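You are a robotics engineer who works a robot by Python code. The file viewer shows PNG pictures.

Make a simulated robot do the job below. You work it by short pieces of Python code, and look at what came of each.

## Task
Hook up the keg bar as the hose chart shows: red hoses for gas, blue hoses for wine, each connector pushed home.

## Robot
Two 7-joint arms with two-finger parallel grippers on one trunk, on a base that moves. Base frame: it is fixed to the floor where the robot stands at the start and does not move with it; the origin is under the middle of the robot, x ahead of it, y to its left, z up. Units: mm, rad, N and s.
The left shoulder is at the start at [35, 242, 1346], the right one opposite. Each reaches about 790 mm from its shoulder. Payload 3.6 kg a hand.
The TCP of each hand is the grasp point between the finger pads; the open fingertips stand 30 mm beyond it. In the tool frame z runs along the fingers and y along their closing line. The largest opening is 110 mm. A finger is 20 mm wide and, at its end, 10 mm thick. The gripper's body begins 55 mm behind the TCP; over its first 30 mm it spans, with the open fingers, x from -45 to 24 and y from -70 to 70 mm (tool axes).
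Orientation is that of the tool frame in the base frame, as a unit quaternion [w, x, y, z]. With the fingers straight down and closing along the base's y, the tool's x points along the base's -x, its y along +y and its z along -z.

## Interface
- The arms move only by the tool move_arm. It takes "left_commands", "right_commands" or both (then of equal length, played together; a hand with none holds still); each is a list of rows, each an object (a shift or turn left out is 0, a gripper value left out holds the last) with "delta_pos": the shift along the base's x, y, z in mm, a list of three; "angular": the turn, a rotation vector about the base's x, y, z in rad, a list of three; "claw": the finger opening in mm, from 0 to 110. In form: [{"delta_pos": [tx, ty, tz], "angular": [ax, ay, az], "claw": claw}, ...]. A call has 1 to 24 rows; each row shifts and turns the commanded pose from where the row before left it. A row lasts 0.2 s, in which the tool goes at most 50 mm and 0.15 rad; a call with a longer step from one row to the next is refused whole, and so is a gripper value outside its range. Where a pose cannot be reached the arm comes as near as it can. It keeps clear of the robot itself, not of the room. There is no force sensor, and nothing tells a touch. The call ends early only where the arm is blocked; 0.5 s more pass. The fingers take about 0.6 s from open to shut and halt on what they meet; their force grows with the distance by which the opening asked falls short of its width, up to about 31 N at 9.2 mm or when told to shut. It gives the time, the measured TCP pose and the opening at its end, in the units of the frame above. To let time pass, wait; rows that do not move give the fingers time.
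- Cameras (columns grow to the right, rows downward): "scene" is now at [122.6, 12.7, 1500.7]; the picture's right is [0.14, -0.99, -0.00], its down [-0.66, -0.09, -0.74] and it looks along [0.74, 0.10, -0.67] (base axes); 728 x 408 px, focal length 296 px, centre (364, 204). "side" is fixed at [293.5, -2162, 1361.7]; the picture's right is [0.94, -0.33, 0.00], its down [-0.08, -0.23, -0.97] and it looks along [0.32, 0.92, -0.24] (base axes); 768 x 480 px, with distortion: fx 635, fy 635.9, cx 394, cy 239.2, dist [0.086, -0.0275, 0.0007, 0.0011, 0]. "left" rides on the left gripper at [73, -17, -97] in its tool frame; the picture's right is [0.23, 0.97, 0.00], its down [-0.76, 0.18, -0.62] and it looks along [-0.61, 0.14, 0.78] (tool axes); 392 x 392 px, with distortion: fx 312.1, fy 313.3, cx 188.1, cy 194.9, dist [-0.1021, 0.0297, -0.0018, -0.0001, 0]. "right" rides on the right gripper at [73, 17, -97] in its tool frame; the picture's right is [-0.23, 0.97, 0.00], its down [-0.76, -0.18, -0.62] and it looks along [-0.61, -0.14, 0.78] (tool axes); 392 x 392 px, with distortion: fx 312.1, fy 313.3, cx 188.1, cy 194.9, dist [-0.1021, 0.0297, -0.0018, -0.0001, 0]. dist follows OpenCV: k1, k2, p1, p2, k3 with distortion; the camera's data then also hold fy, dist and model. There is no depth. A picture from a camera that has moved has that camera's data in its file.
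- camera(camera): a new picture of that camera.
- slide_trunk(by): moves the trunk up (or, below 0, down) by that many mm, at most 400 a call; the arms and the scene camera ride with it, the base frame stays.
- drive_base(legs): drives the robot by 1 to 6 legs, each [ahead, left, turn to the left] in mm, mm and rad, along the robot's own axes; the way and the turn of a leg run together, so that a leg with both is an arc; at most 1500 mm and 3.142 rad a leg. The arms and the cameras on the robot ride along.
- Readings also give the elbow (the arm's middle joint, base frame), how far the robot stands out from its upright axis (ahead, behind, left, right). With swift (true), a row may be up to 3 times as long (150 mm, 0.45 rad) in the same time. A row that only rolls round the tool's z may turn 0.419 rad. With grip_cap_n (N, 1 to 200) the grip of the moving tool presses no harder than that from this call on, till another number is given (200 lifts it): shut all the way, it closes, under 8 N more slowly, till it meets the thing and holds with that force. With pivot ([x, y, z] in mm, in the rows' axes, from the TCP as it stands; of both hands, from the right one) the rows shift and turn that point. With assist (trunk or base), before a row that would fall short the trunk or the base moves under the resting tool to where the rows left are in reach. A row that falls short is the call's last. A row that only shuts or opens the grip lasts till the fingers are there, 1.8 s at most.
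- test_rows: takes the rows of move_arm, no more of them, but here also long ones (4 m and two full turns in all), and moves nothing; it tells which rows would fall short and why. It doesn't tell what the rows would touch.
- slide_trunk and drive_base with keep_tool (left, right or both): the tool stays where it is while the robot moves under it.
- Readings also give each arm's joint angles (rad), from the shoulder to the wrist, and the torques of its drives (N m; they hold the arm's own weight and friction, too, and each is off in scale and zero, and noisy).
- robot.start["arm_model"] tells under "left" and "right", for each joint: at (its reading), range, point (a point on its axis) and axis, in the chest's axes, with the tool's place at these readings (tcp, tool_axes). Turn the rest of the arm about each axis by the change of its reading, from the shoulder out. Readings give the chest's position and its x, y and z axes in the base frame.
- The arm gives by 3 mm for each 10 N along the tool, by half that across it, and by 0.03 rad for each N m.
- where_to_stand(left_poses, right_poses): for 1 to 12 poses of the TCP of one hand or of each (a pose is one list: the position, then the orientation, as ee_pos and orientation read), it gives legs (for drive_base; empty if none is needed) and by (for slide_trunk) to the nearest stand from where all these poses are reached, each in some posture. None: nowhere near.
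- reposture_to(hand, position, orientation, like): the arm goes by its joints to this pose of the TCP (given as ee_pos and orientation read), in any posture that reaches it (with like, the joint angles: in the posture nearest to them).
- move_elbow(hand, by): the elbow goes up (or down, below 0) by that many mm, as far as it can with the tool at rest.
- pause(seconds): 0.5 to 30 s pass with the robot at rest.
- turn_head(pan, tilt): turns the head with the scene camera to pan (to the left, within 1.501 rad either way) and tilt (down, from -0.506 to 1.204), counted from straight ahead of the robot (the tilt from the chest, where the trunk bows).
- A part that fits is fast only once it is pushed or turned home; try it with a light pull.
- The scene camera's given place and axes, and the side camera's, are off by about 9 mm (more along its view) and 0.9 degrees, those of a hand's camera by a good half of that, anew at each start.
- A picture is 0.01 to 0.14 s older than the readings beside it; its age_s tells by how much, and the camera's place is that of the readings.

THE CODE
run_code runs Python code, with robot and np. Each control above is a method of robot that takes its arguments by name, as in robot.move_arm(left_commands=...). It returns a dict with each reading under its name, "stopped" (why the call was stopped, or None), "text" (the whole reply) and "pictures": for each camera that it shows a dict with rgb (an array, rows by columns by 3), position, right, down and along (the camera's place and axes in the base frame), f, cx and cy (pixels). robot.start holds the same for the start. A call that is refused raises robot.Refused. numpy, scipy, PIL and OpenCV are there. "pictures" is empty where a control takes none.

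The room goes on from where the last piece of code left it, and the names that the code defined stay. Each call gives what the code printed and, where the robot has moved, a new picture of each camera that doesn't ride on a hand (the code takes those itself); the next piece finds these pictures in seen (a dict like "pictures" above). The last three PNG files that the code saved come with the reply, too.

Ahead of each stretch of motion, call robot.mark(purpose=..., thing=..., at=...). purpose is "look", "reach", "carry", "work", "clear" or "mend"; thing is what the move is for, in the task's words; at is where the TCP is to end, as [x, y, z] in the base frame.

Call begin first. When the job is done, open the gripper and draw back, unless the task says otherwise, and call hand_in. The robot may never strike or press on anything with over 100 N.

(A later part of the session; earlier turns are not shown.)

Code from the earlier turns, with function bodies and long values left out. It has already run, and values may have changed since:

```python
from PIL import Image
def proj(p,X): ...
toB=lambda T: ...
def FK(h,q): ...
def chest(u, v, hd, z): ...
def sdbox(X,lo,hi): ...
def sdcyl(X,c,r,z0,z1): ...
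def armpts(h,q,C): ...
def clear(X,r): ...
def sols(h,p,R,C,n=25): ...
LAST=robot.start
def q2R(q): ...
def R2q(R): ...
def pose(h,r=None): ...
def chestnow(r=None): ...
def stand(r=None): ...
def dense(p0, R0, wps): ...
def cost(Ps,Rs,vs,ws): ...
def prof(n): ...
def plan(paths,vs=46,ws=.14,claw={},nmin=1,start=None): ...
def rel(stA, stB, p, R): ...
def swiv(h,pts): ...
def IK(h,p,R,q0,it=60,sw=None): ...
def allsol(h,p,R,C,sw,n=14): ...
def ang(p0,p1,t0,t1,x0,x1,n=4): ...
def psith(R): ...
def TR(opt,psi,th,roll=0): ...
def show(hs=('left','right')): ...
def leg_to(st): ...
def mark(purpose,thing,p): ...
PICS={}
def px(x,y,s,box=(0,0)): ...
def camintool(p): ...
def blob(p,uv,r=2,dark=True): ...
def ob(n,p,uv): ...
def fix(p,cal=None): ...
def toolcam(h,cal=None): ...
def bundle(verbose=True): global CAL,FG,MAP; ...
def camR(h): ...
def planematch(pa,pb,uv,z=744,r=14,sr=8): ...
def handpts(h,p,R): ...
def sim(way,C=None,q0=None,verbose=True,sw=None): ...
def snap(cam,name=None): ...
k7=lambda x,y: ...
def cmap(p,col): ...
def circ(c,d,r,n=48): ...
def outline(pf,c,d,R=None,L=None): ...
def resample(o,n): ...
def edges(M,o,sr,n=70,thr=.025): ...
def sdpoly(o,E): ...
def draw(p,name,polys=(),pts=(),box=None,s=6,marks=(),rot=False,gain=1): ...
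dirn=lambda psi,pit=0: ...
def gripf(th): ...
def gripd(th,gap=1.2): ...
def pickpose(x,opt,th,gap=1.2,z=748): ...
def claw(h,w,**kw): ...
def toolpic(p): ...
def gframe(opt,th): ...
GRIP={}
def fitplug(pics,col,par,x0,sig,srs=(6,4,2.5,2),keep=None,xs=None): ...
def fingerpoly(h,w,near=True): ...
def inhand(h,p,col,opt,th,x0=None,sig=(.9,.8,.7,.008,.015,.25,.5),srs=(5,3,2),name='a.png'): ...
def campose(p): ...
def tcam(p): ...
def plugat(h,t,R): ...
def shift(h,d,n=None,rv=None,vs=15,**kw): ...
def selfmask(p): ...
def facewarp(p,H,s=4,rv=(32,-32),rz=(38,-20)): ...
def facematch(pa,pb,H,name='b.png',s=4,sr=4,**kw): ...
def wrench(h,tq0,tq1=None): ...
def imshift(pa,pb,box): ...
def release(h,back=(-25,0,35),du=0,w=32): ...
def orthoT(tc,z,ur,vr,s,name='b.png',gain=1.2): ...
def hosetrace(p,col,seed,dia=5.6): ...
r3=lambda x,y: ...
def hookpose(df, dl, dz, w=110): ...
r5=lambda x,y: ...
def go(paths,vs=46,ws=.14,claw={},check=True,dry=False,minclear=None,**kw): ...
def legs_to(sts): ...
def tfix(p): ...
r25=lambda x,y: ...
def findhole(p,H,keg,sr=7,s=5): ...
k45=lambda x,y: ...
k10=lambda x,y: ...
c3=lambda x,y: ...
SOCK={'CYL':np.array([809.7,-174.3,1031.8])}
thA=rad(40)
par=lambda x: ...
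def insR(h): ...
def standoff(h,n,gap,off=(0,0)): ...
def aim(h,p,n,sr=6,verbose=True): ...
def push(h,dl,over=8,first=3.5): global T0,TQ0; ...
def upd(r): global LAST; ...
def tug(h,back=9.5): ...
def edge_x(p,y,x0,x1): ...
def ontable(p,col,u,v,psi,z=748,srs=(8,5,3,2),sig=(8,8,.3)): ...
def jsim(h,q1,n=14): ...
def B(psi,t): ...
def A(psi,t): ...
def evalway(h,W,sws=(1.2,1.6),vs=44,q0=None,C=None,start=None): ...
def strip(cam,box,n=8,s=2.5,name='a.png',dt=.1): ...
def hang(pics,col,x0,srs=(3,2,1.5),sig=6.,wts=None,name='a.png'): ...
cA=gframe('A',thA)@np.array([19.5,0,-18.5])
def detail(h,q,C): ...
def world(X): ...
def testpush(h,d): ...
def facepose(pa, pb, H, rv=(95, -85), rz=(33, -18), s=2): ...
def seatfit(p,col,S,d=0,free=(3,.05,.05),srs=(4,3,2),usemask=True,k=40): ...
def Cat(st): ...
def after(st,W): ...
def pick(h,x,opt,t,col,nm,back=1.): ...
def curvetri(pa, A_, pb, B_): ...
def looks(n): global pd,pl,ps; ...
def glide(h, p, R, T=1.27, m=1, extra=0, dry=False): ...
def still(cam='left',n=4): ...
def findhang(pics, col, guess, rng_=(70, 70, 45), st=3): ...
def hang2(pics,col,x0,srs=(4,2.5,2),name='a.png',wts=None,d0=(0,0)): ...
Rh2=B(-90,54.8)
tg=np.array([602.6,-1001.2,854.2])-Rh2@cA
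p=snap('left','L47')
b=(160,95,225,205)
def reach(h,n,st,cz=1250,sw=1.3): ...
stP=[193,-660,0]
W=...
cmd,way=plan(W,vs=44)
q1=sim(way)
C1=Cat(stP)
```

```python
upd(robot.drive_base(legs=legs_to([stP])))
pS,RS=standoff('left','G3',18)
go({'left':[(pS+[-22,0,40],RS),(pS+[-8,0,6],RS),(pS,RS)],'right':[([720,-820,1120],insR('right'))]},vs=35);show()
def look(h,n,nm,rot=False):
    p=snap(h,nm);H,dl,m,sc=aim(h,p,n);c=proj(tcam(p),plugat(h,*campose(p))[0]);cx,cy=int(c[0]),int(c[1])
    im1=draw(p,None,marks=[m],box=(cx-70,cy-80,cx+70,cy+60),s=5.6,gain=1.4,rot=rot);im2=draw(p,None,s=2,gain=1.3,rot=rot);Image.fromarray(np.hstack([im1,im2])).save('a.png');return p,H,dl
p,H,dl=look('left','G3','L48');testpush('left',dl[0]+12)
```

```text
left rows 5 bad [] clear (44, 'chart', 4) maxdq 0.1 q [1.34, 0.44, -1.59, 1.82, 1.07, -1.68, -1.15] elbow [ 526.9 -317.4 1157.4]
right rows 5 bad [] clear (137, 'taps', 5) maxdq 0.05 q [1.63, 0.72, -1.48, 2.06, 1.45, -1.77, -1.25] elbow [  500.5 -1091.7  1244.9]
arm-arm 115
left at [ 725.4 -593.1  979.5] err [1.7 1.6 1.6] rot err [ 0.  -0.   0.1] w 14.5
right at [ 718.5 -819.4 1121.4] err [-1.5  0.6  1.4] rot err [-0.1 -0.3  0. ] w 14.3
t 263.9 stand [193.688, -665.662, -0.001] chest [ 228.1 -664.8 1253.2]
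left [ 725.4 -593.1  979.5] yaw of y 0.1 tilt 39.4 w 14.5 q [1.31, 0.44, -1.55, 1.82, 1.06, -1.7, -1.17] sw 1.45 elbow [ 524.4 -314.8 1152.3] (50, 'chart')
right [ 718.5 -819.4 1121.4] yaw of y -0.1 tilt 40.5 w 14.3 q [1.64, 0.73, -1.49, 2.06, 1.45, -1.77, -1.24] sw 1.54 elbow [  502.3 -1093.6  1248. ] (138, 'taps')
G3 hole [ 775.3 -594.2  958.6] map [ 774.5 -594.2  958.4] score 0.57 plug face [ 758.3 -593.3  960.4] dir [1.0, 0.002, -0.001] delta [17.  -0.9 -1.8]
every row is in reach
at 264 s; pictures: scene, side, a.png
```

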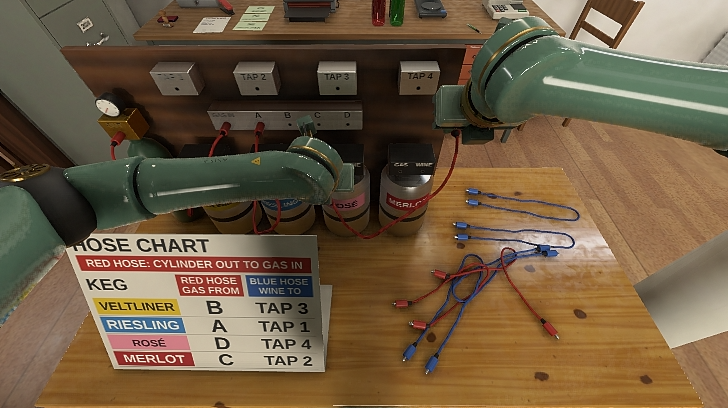

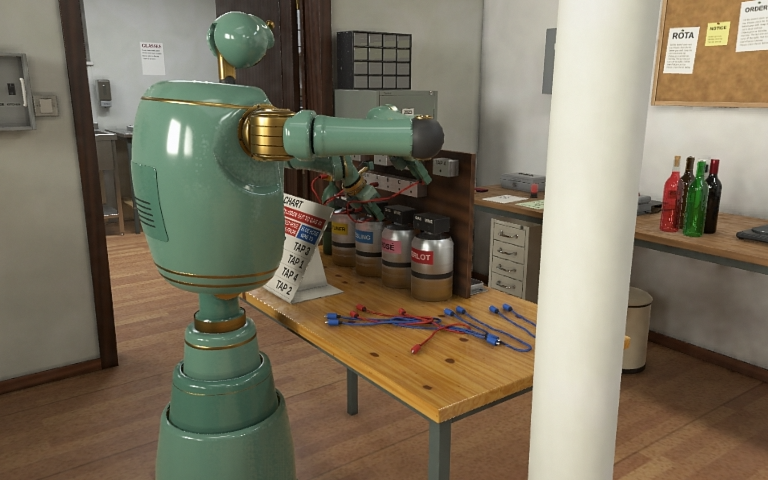

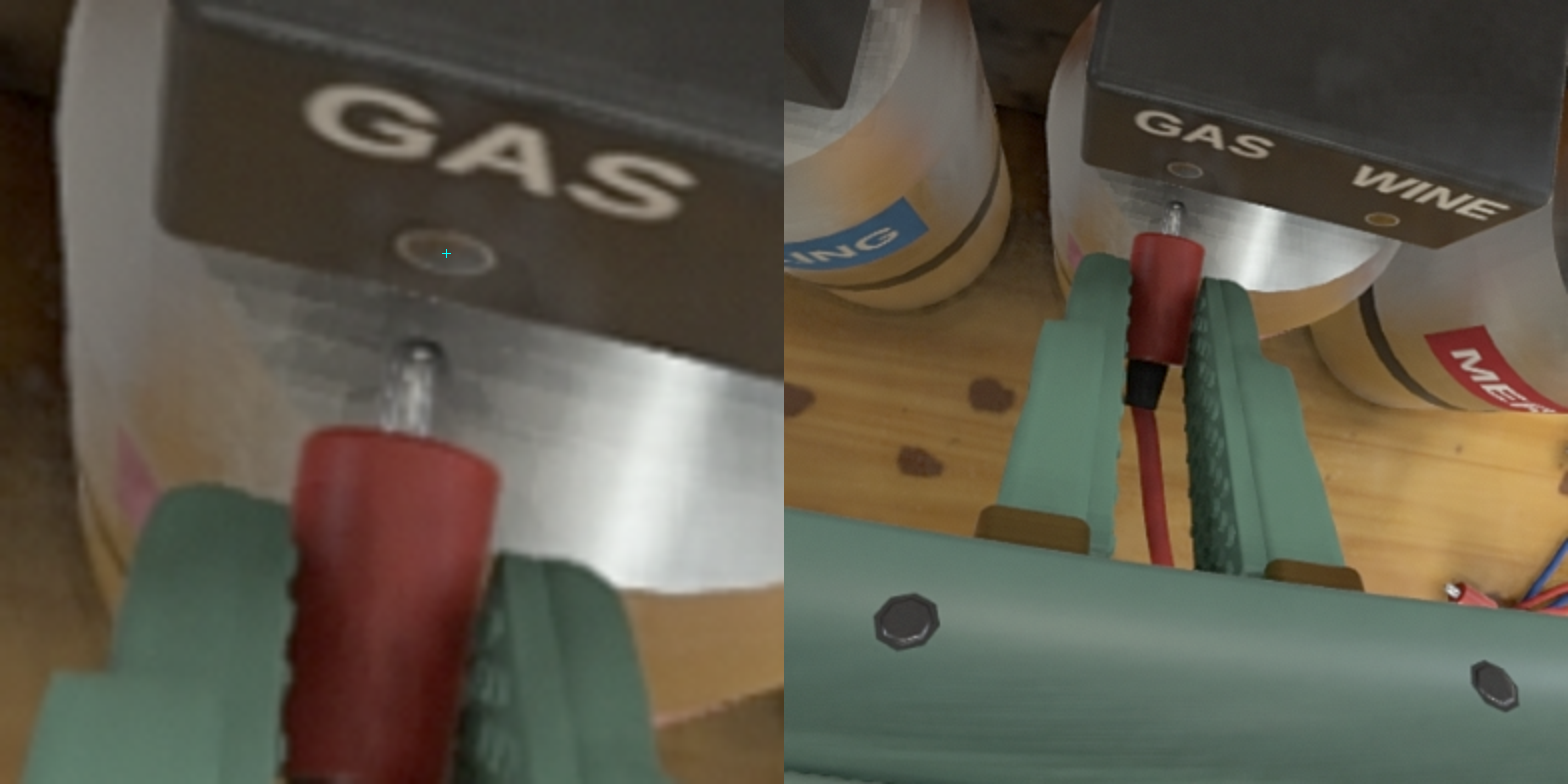

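```python
mark('work','red hose into Rose GAS',standoff('left','G3',0)[0])
def after_push(h,pa,nm,rot=False):
    p=snap(h,nm);f=plugat(h,*campose(p))[0];c=proj(tcam(p),f);cx,cy=int(c[0]),int(c[1]);c2=proj(toolcam(h),GRIP[h]['c']).astype(int)
    print('face',f,'plug shift in grip',imshift(pa,p,(c2[0]-14,c2[1]-26,c2[0]+14,c2[1]+30)))
    im1=draw(p,None,box=(cx-70,cy-70,cx+70,cy+70),s=5.6,gain=1.4,rot=rot);im2=draw(p,None,s=2,gain=1.3,rot=rot);Image.fromarray(np.hstack([im1,im2])).save('a.png');return p
push('left',np.array([dl[0],-.9,-1.6]),over=11,first=4.5)
p3=after_push('left',p,'L49')
```

```text
left asked 28.0 moved [18.3 -1.7 -1. ] force [17.8 -2.2 -1.8] w 14.6
face [ 775.4 -595.1  958.5] plug shift in grip [0.03, 0.44, 0.91]
at 266 s; pictures: scene, side, a.png
```

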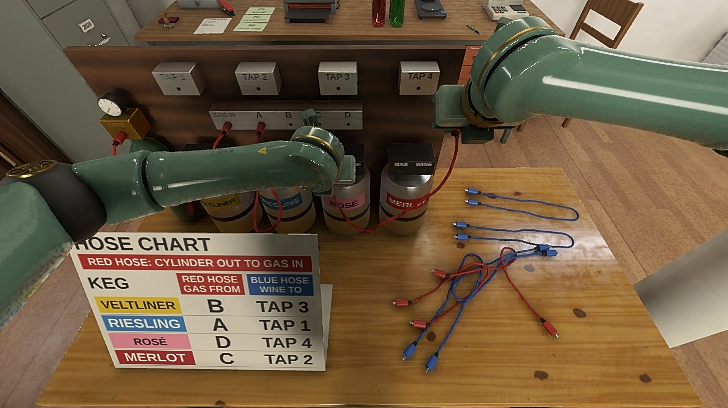

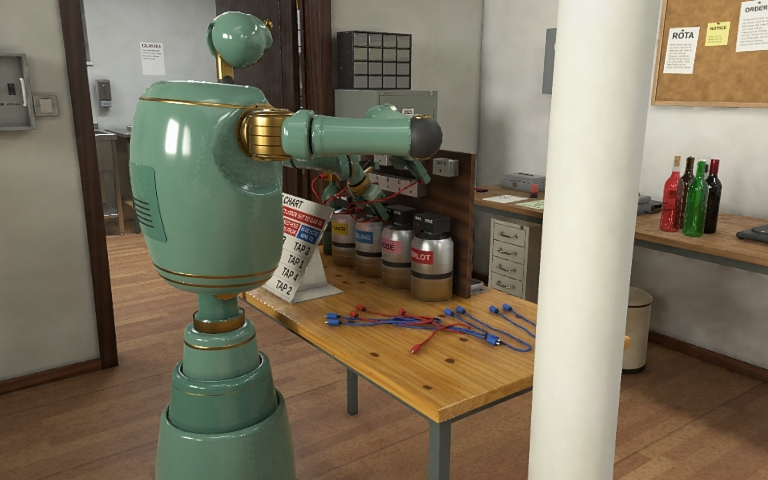

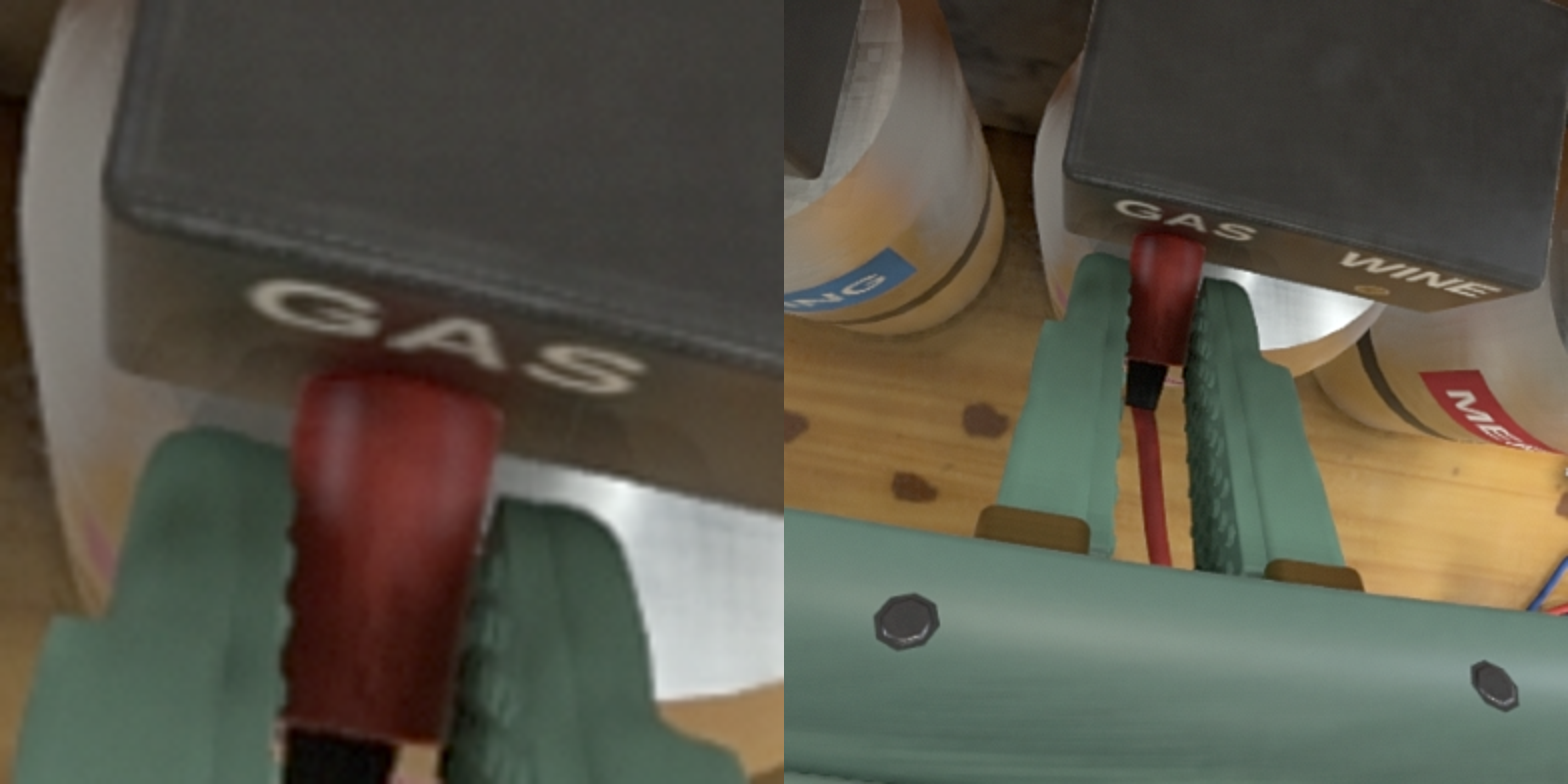

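```python
tug('left',15)
p4=after_push('left',p3,'L50');f4=plugat('left',*campose(p4))[0]
assert f4[0]>774.3
mark('clear','red hose at Rose GAS',[660,-400,1140])
release('left')
pL,RL=pose('left');pS,RS=standoff('right','D',18)
go({'left':[(pL+[-24,0,34],RL),(pL+[-45,30,100],RL)]},vs=35)
mark('carry','red hose to manifold D',pS)
W={'left':[([680,-490,1125],A(0,38)),([660,-390,1135],A(0,35))],'right':[([745,-730,1100],RS),(pS+[-22,-12,12],RS),(pS+[-8,0,2],RS),(pS,RS)]}
go(W,vs=38);show()
p,H,dl=look('right','D','R26');testpush('right',dl[0]+12)
```

```text
left tug: moved [-1.4  0.5 -0.3] force [-7.1 -0.  -2.1]
face [ 776.  -594.1  958.7] plug shift in grip [0.1, -0.03, 0.99]
left open 31.6 [ 738.  -595.   976.5]
left rows 5 bad [] clear (57, 'chart', 1) maxdq 0.09 q [1.45, 0.56, -1.44, 2.07, 1.37, -1.95, -1.05] elbow [ 521.2 -281.4 1198.3]
arm-arm 106
left at [ 694.5 -564.  1077.8] err [1.4 1.  1.3] rot err [0. 0. 0.] w 31.6
left rows 7 bad [] clear (93, 'gusset', 0) maxdq 0.11 q [1.62, 1.16, -1.38, 2.26, 1.62, -1.7, -1.51] elbow [ 397.6 -147.6 1252.4]
right rows 7 bad [] clear (42, 'taps', 7) maxdq 0.15 q [1.54, 0.08, -1.56, 1.36, 1.25, -1.64, -1.28] elbow [ 557.4 -900.4 1213.8]
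arm-arm 101
left at [ 659.7 -390.7 1132.9] err [-0.3 -0.7 -2.1] rot err [-0.3 -0.  -0.3] w 31.6
right at [ 790.7 -634.  1055.4] err [ 1.9 -1.3 -1.7] rot err [-0.1 -0.1 -0.1] w 14.3
t 270.4 stand [193.688, -665.662, -0.001] chest [ 227.2 -664.  1255.4]
left [ 659.7 -390.7 1132.9] yaw of y -0.3 tilt 35.0 w 31.6 q [1.52, 1.16, -1.26, 2.27, 1.63, -1.74, -1.51] sw 1.42 elbow [ 397.4 -148.3 1240. ] (153, 'chart')
right [ 790.7 -634.  1055.4] yaw of y -0.3 tilt 40.2 w 14.3 q [1.54, 0.08, -1.56, 1.36, 1.25, -1.64, -1.28] sw 1.54 elbow [ 557.5 -902.2 1213.1] (42, 'taps')
D hole [ 835.7 -633.4 1035.5] map [ 835.  -632.9 1035.3] score 0.88 plug face [ 818.6 -634.4 1034.5] dir [1.0, -0.001, 0.001] delta [17.1  0.9  1. ]
every row is in reach
at 271 s; pictures: scene, side, a.png
```

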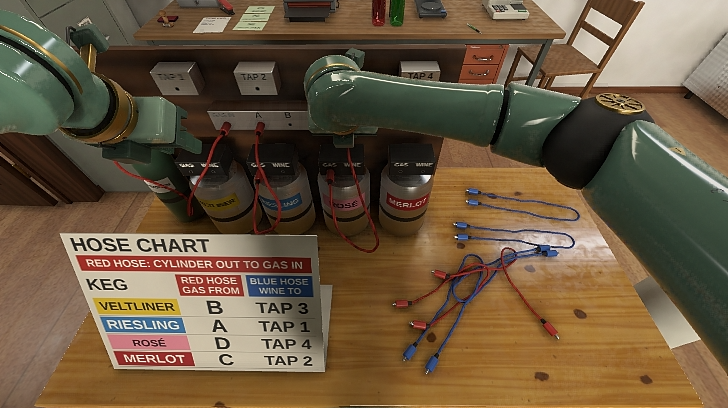

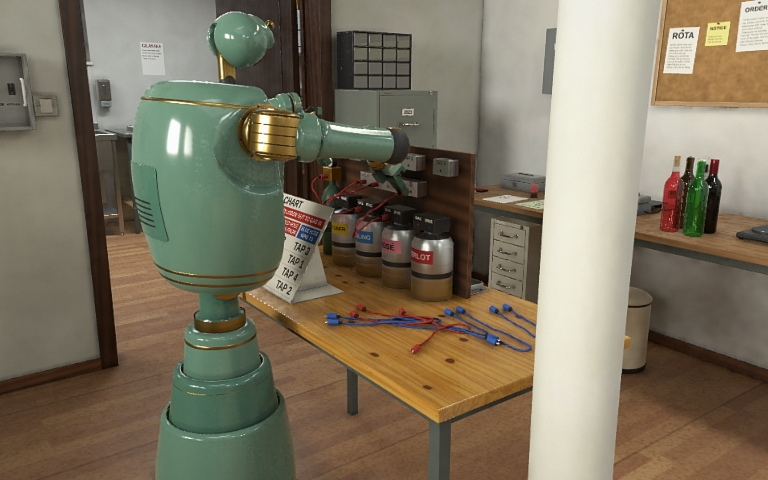

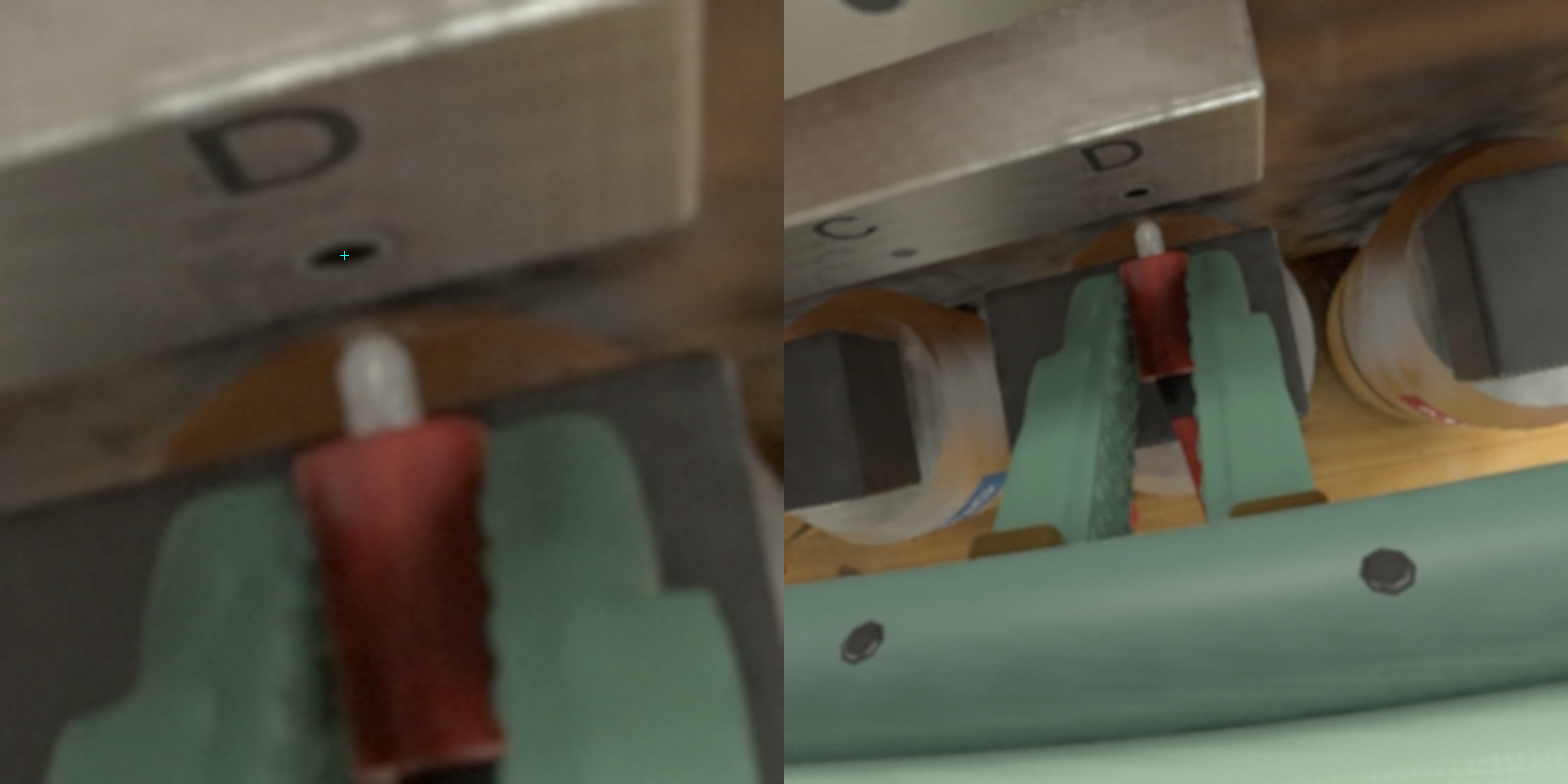

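```python
mark('work','red hose into manifold D',standoff('right','D',0)[0])
push('right',np.array([dl[0],.9,.9]),over=9.5,first=4.5)
p3=after_push('right',p,'R27');print(facepose(p,p3,H,rv=(70,-30),rz=(33,5)))
```

```text
right asked 26.6 moved [17.1  0.7  1.8] force [17.3  6.1  2.9] w 14.3
face [ 835.5 -633.2 1035.2] plug shift in grip [0.37, -0.41, 0.89]
(array([ 0.2, -0.4, -0.3]), np.float64(0.7805210647219256))
at 272 s; pictures: scene, side, a.png
```

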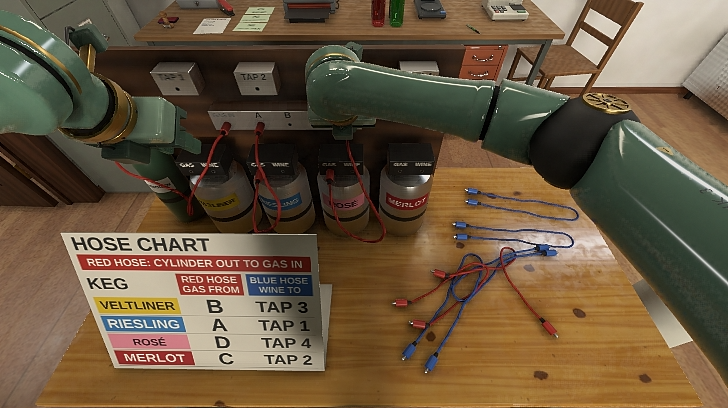

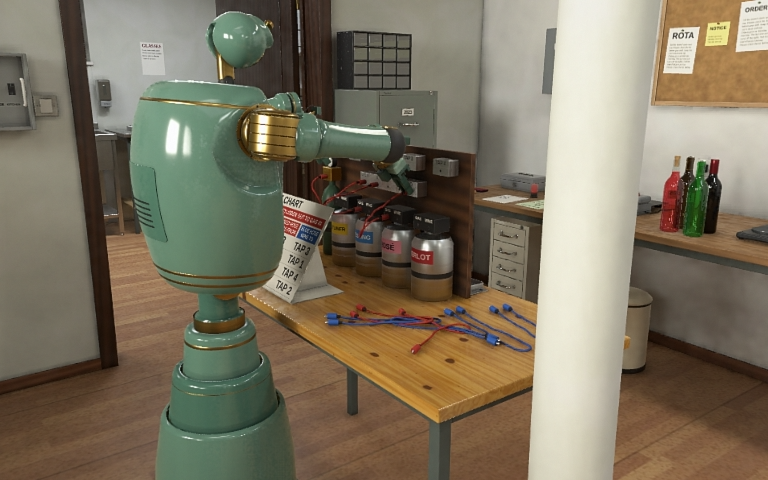

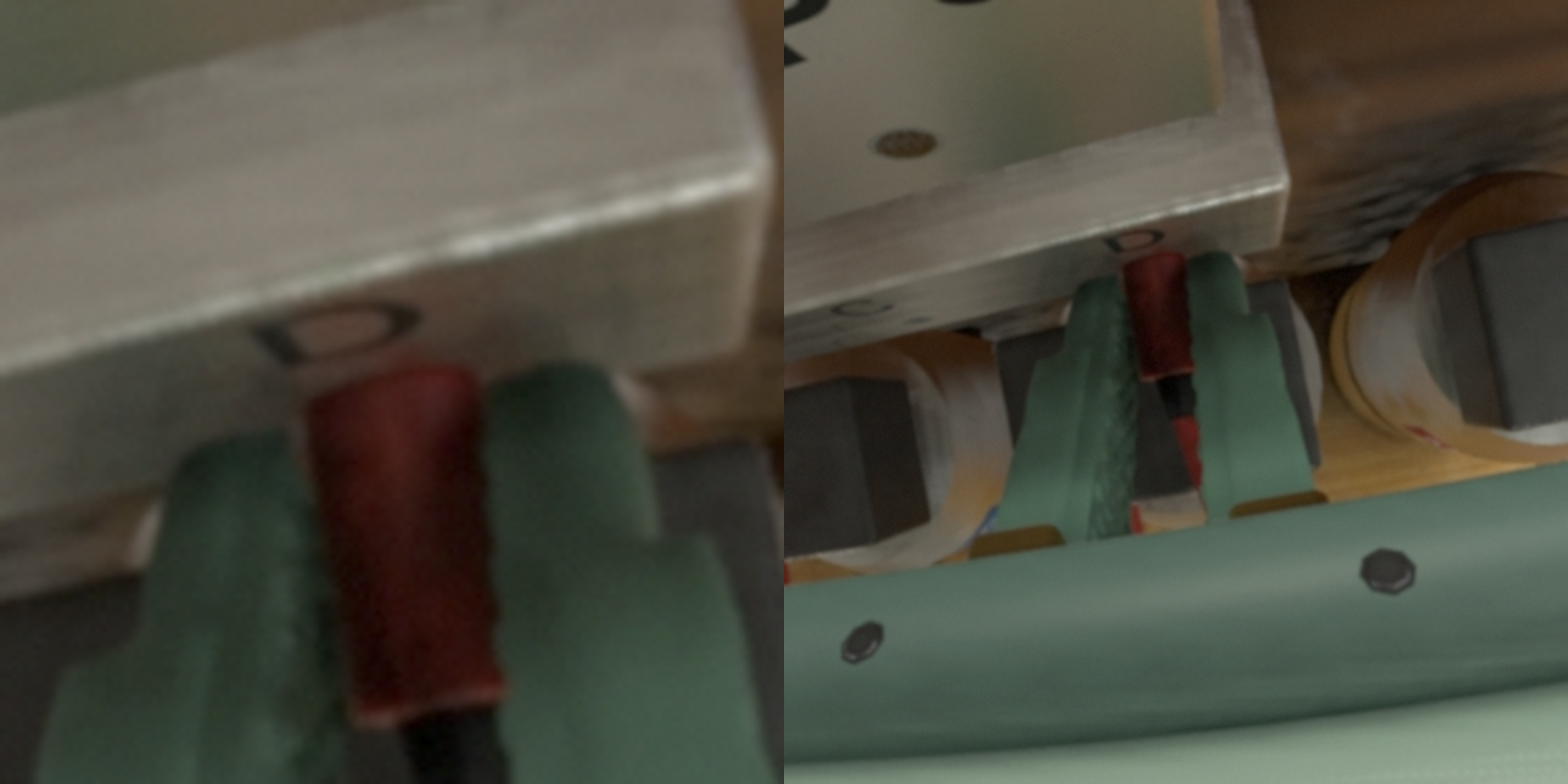

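```python
tug('right',15.5)
p4=after_push('right',p3,'R28');print(facepose(p3,p4,H,rv=(70,-30),rz=(33,5)))
ps=snap('scene','S27');orthoT(tfix(ps),745,(400,830),(-720,-1230),2.4,'b.png')
orthoT(tfix(PICS['L46']),745,(560,760),(-880,-1180),4,'c.png')
```

```text
right tug: moved [-2.3  0.2  0.2] force [-10.    0.9   3.4]
face [ 833.2 -633.5 1035.8] plug shift in grip [0.17, 0.14, 0.9]
(array([-0.2,  0.5, -0.9]), np.float64(0.9348976516348466))
at 273 s; pictures: scene, side, a.png, b.png, c.png
```

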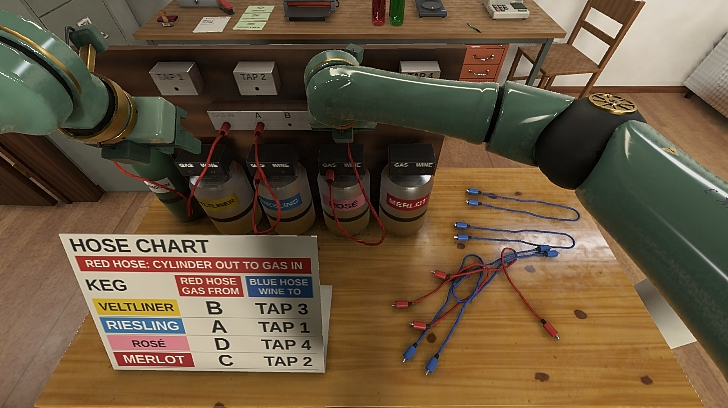

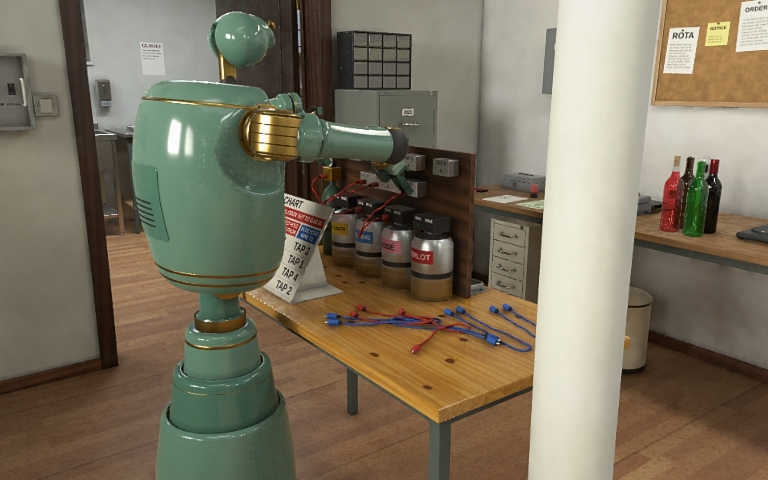

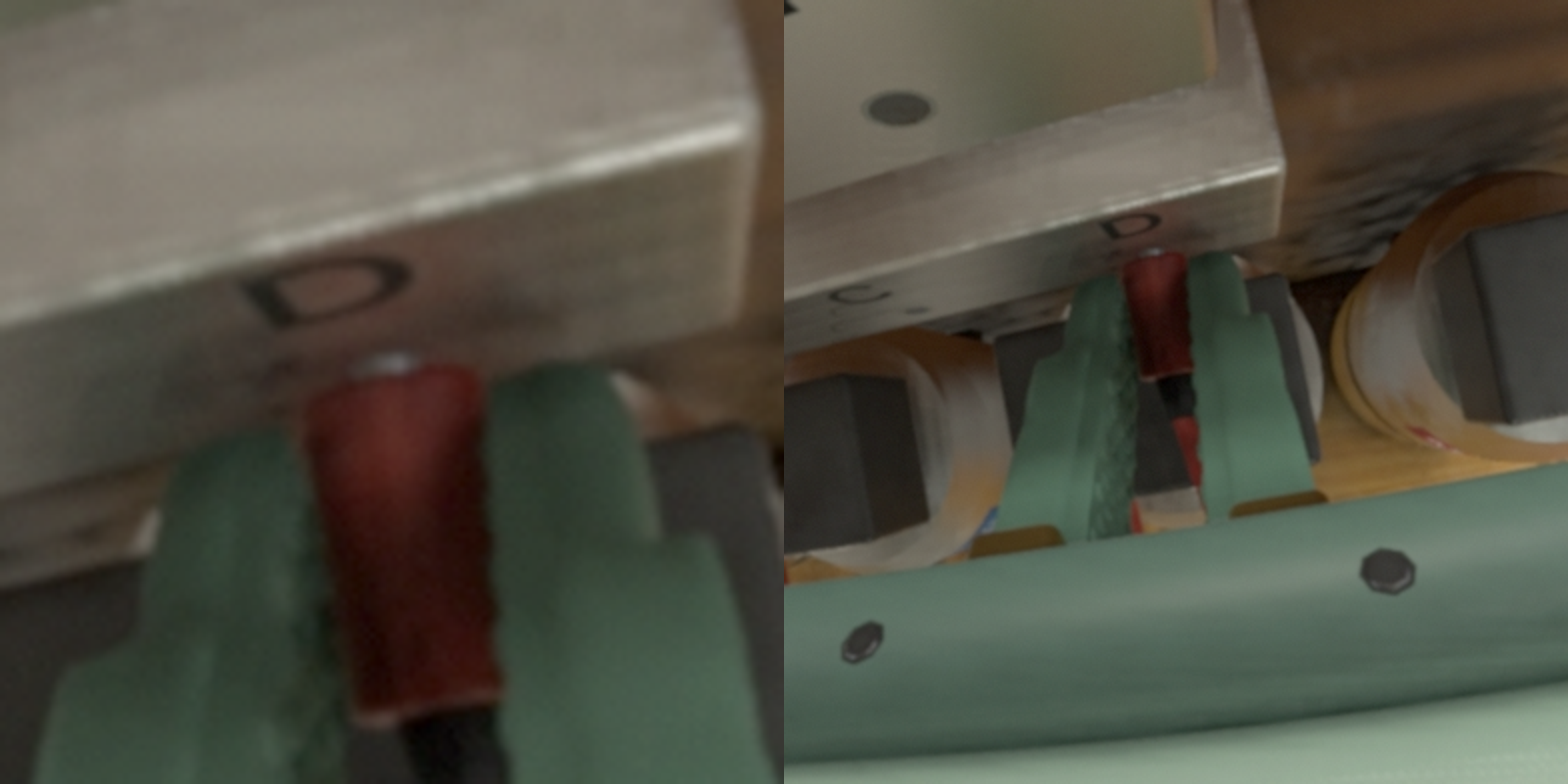

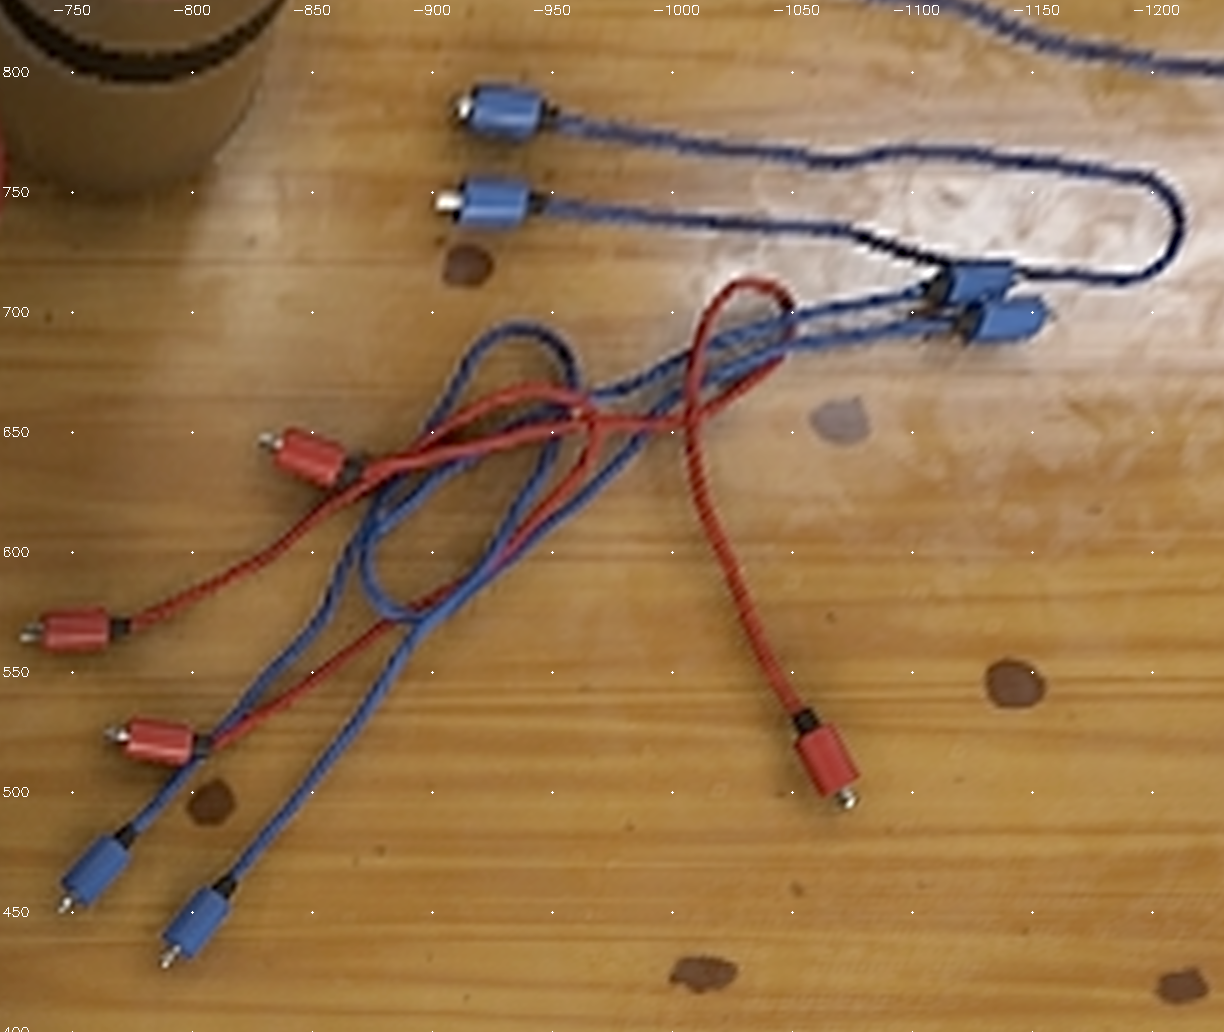

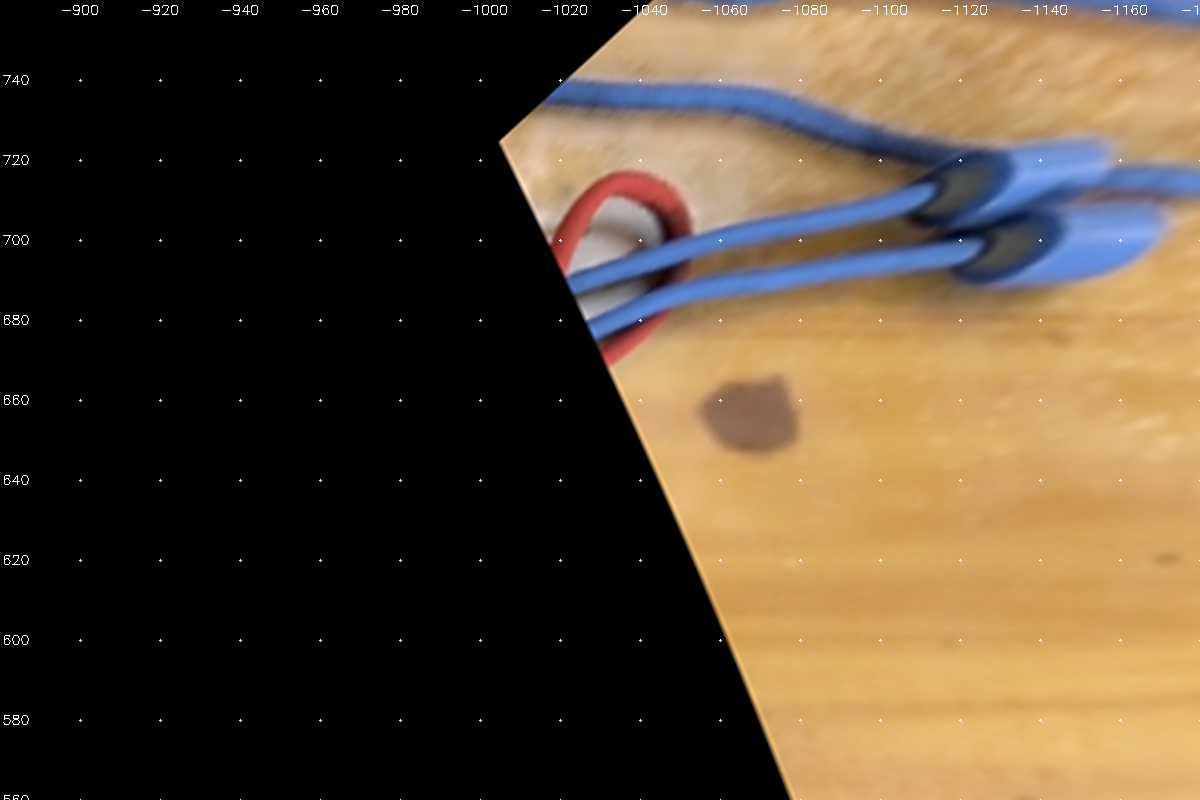

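```python
print('G3 label shift during its tug',facepose(PICS['L49'],PICS['L50'],SOCK['G3']+[.8,0,0],rv=(20,-65),rz=(28,5)),plugat.__name__)
mark('mend','red hose at manifold D, push it fully home',standoff('right','D',0)[0])
g0=dict(GRIP['right'])
upd(robot.move_arm(right_commands=[{'claw':21}]));print(pose('right')[0])
claw('right',0)
p5=snap('right','R29');inhand('right',p5,'red','A',thA,x0=g0['x'][:3]+[3.3,0,0],sig=(2,.8,.5,.008,.01,.25,.3))
d5=facepose(p3,p5,H,rv=(70,-30),rz=(33,5));print(d5,'face',plugat('right',*campose(p5))[0]+d5[0])
```

```text
G3 label shift during its tug (array([-0.9, -0.9, -0.2]), np.float64(0.9815787281286457)) plugat
[ 800.4 -630.3 1058.1]
right width 15.0
right in hand f,l,up [ 20.2  -0.6 -21.9] prior [ 18.7  -0.2 -21.8] yaw,pitch [-0.1 -0.1] R,L [ 7.6 25.5] res 0.43 38
(array([-0.4,  0.7,  0. ]), np.float64(0.9105773688902061)) face [ 832.6 -632.3 1036.3]
at 275 s; pictures: scene, side, a.png
```

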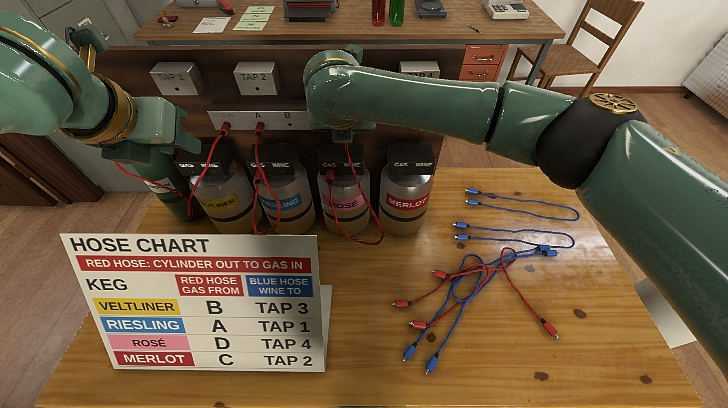

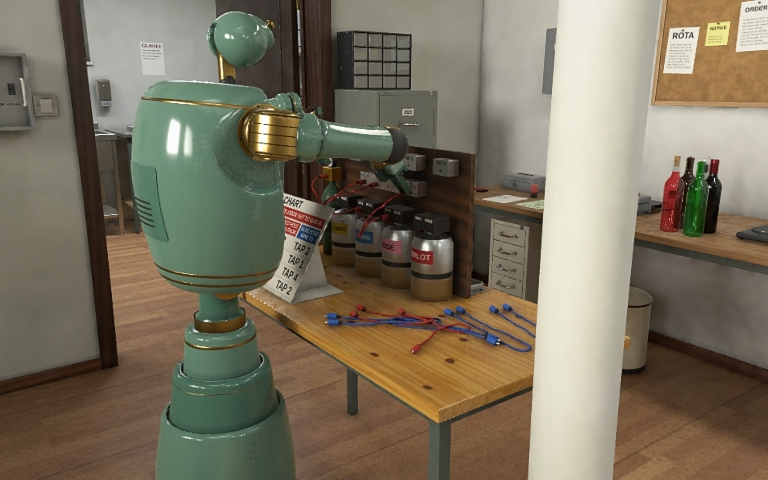

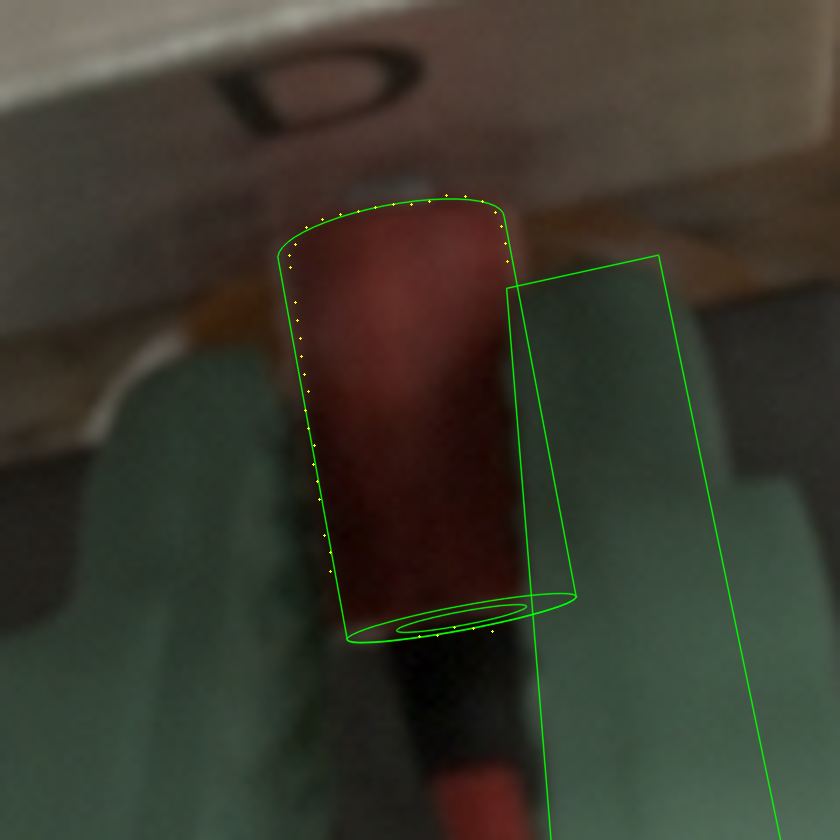

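```python
push('right',np.array([3.,0,0]),over=13.5,first=4)
p6=after_push('right',p5,'R30');d6=facepose(p3,p6,H,rv=(70,-30),rz=(33,5));print(d6,'face',plugat('right',*campose(p6))[0]+d6[0],'first push 835.5')
```

```text
right asked 16.5 moved [ 2.5 -1.7  1.5] force [34.6  9.7 -1.2] w 14.5
face [ 835.4 -633.9 1036.9] plug shift in grip [-0.24, 0.89, 0.96]
(array([ 0.4,  1.1, -1.2]), np.float64(0.9481479636324217)) face [ 835.7 -632.8 1035.7] first push 835.5
at 276 s; pictures: scene, side, a.png
```

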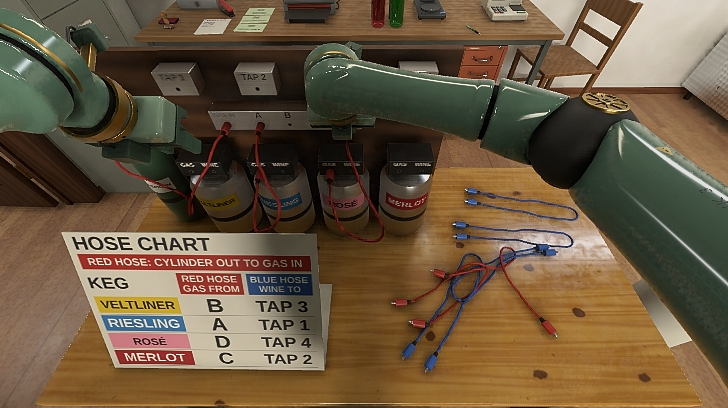

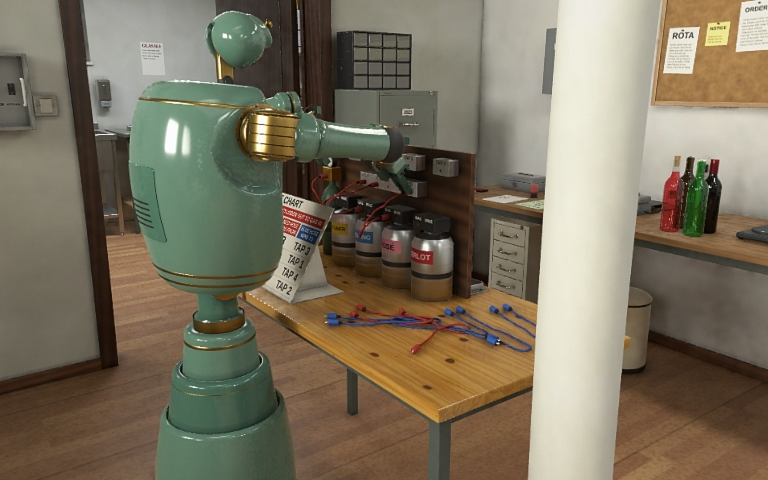

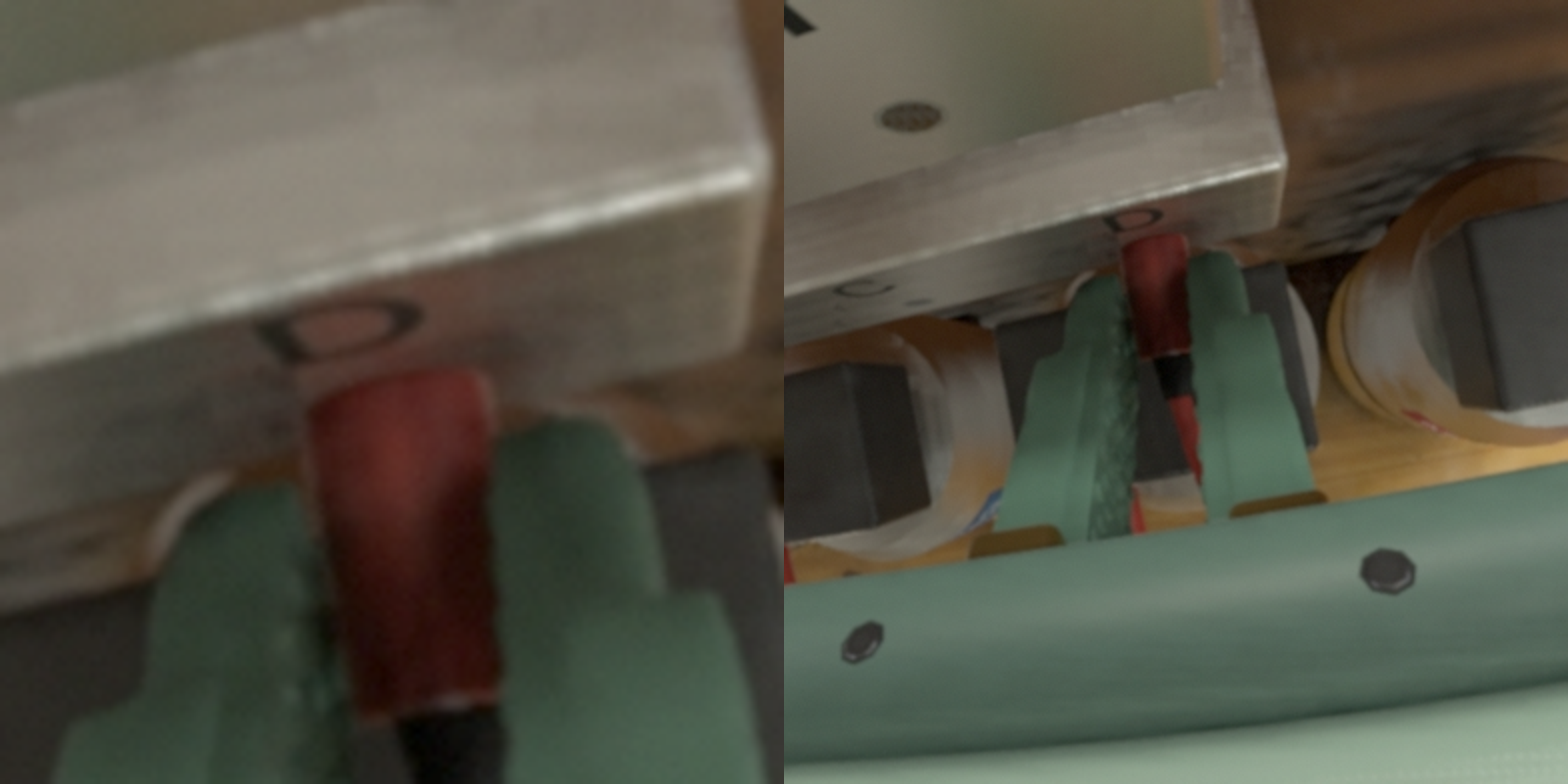

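```python
p0=pose('right')[0];upd(robot.move_arm(right_commands=[{'delta_pos':toB([-7,0,0]).tolist()}]*3));print(pose('right')[0]-p0,wrench('right',TQ0)[0])
p7=after_push('right',p6,'R31');d7=facepose(p3,p7,H,rv=(70,-30),rz=(33,5));print(d7,'face',plugat('right',*campose(p7))[0]+d7[0])
```

```text
[-2.   0.9 -1.3] [-11.2  -0.8   1.1]
face [ 833.2 -633.2 1037. ] plug shift in grip [-0.23, -0.32, 0.97]
(array([ 0.2, -0. , -1. ]), np.float64(0.8985667735473156)) face [ 833.4 -633.2 1036. ]
at 278 s; pictures: scene, side, a.png
```

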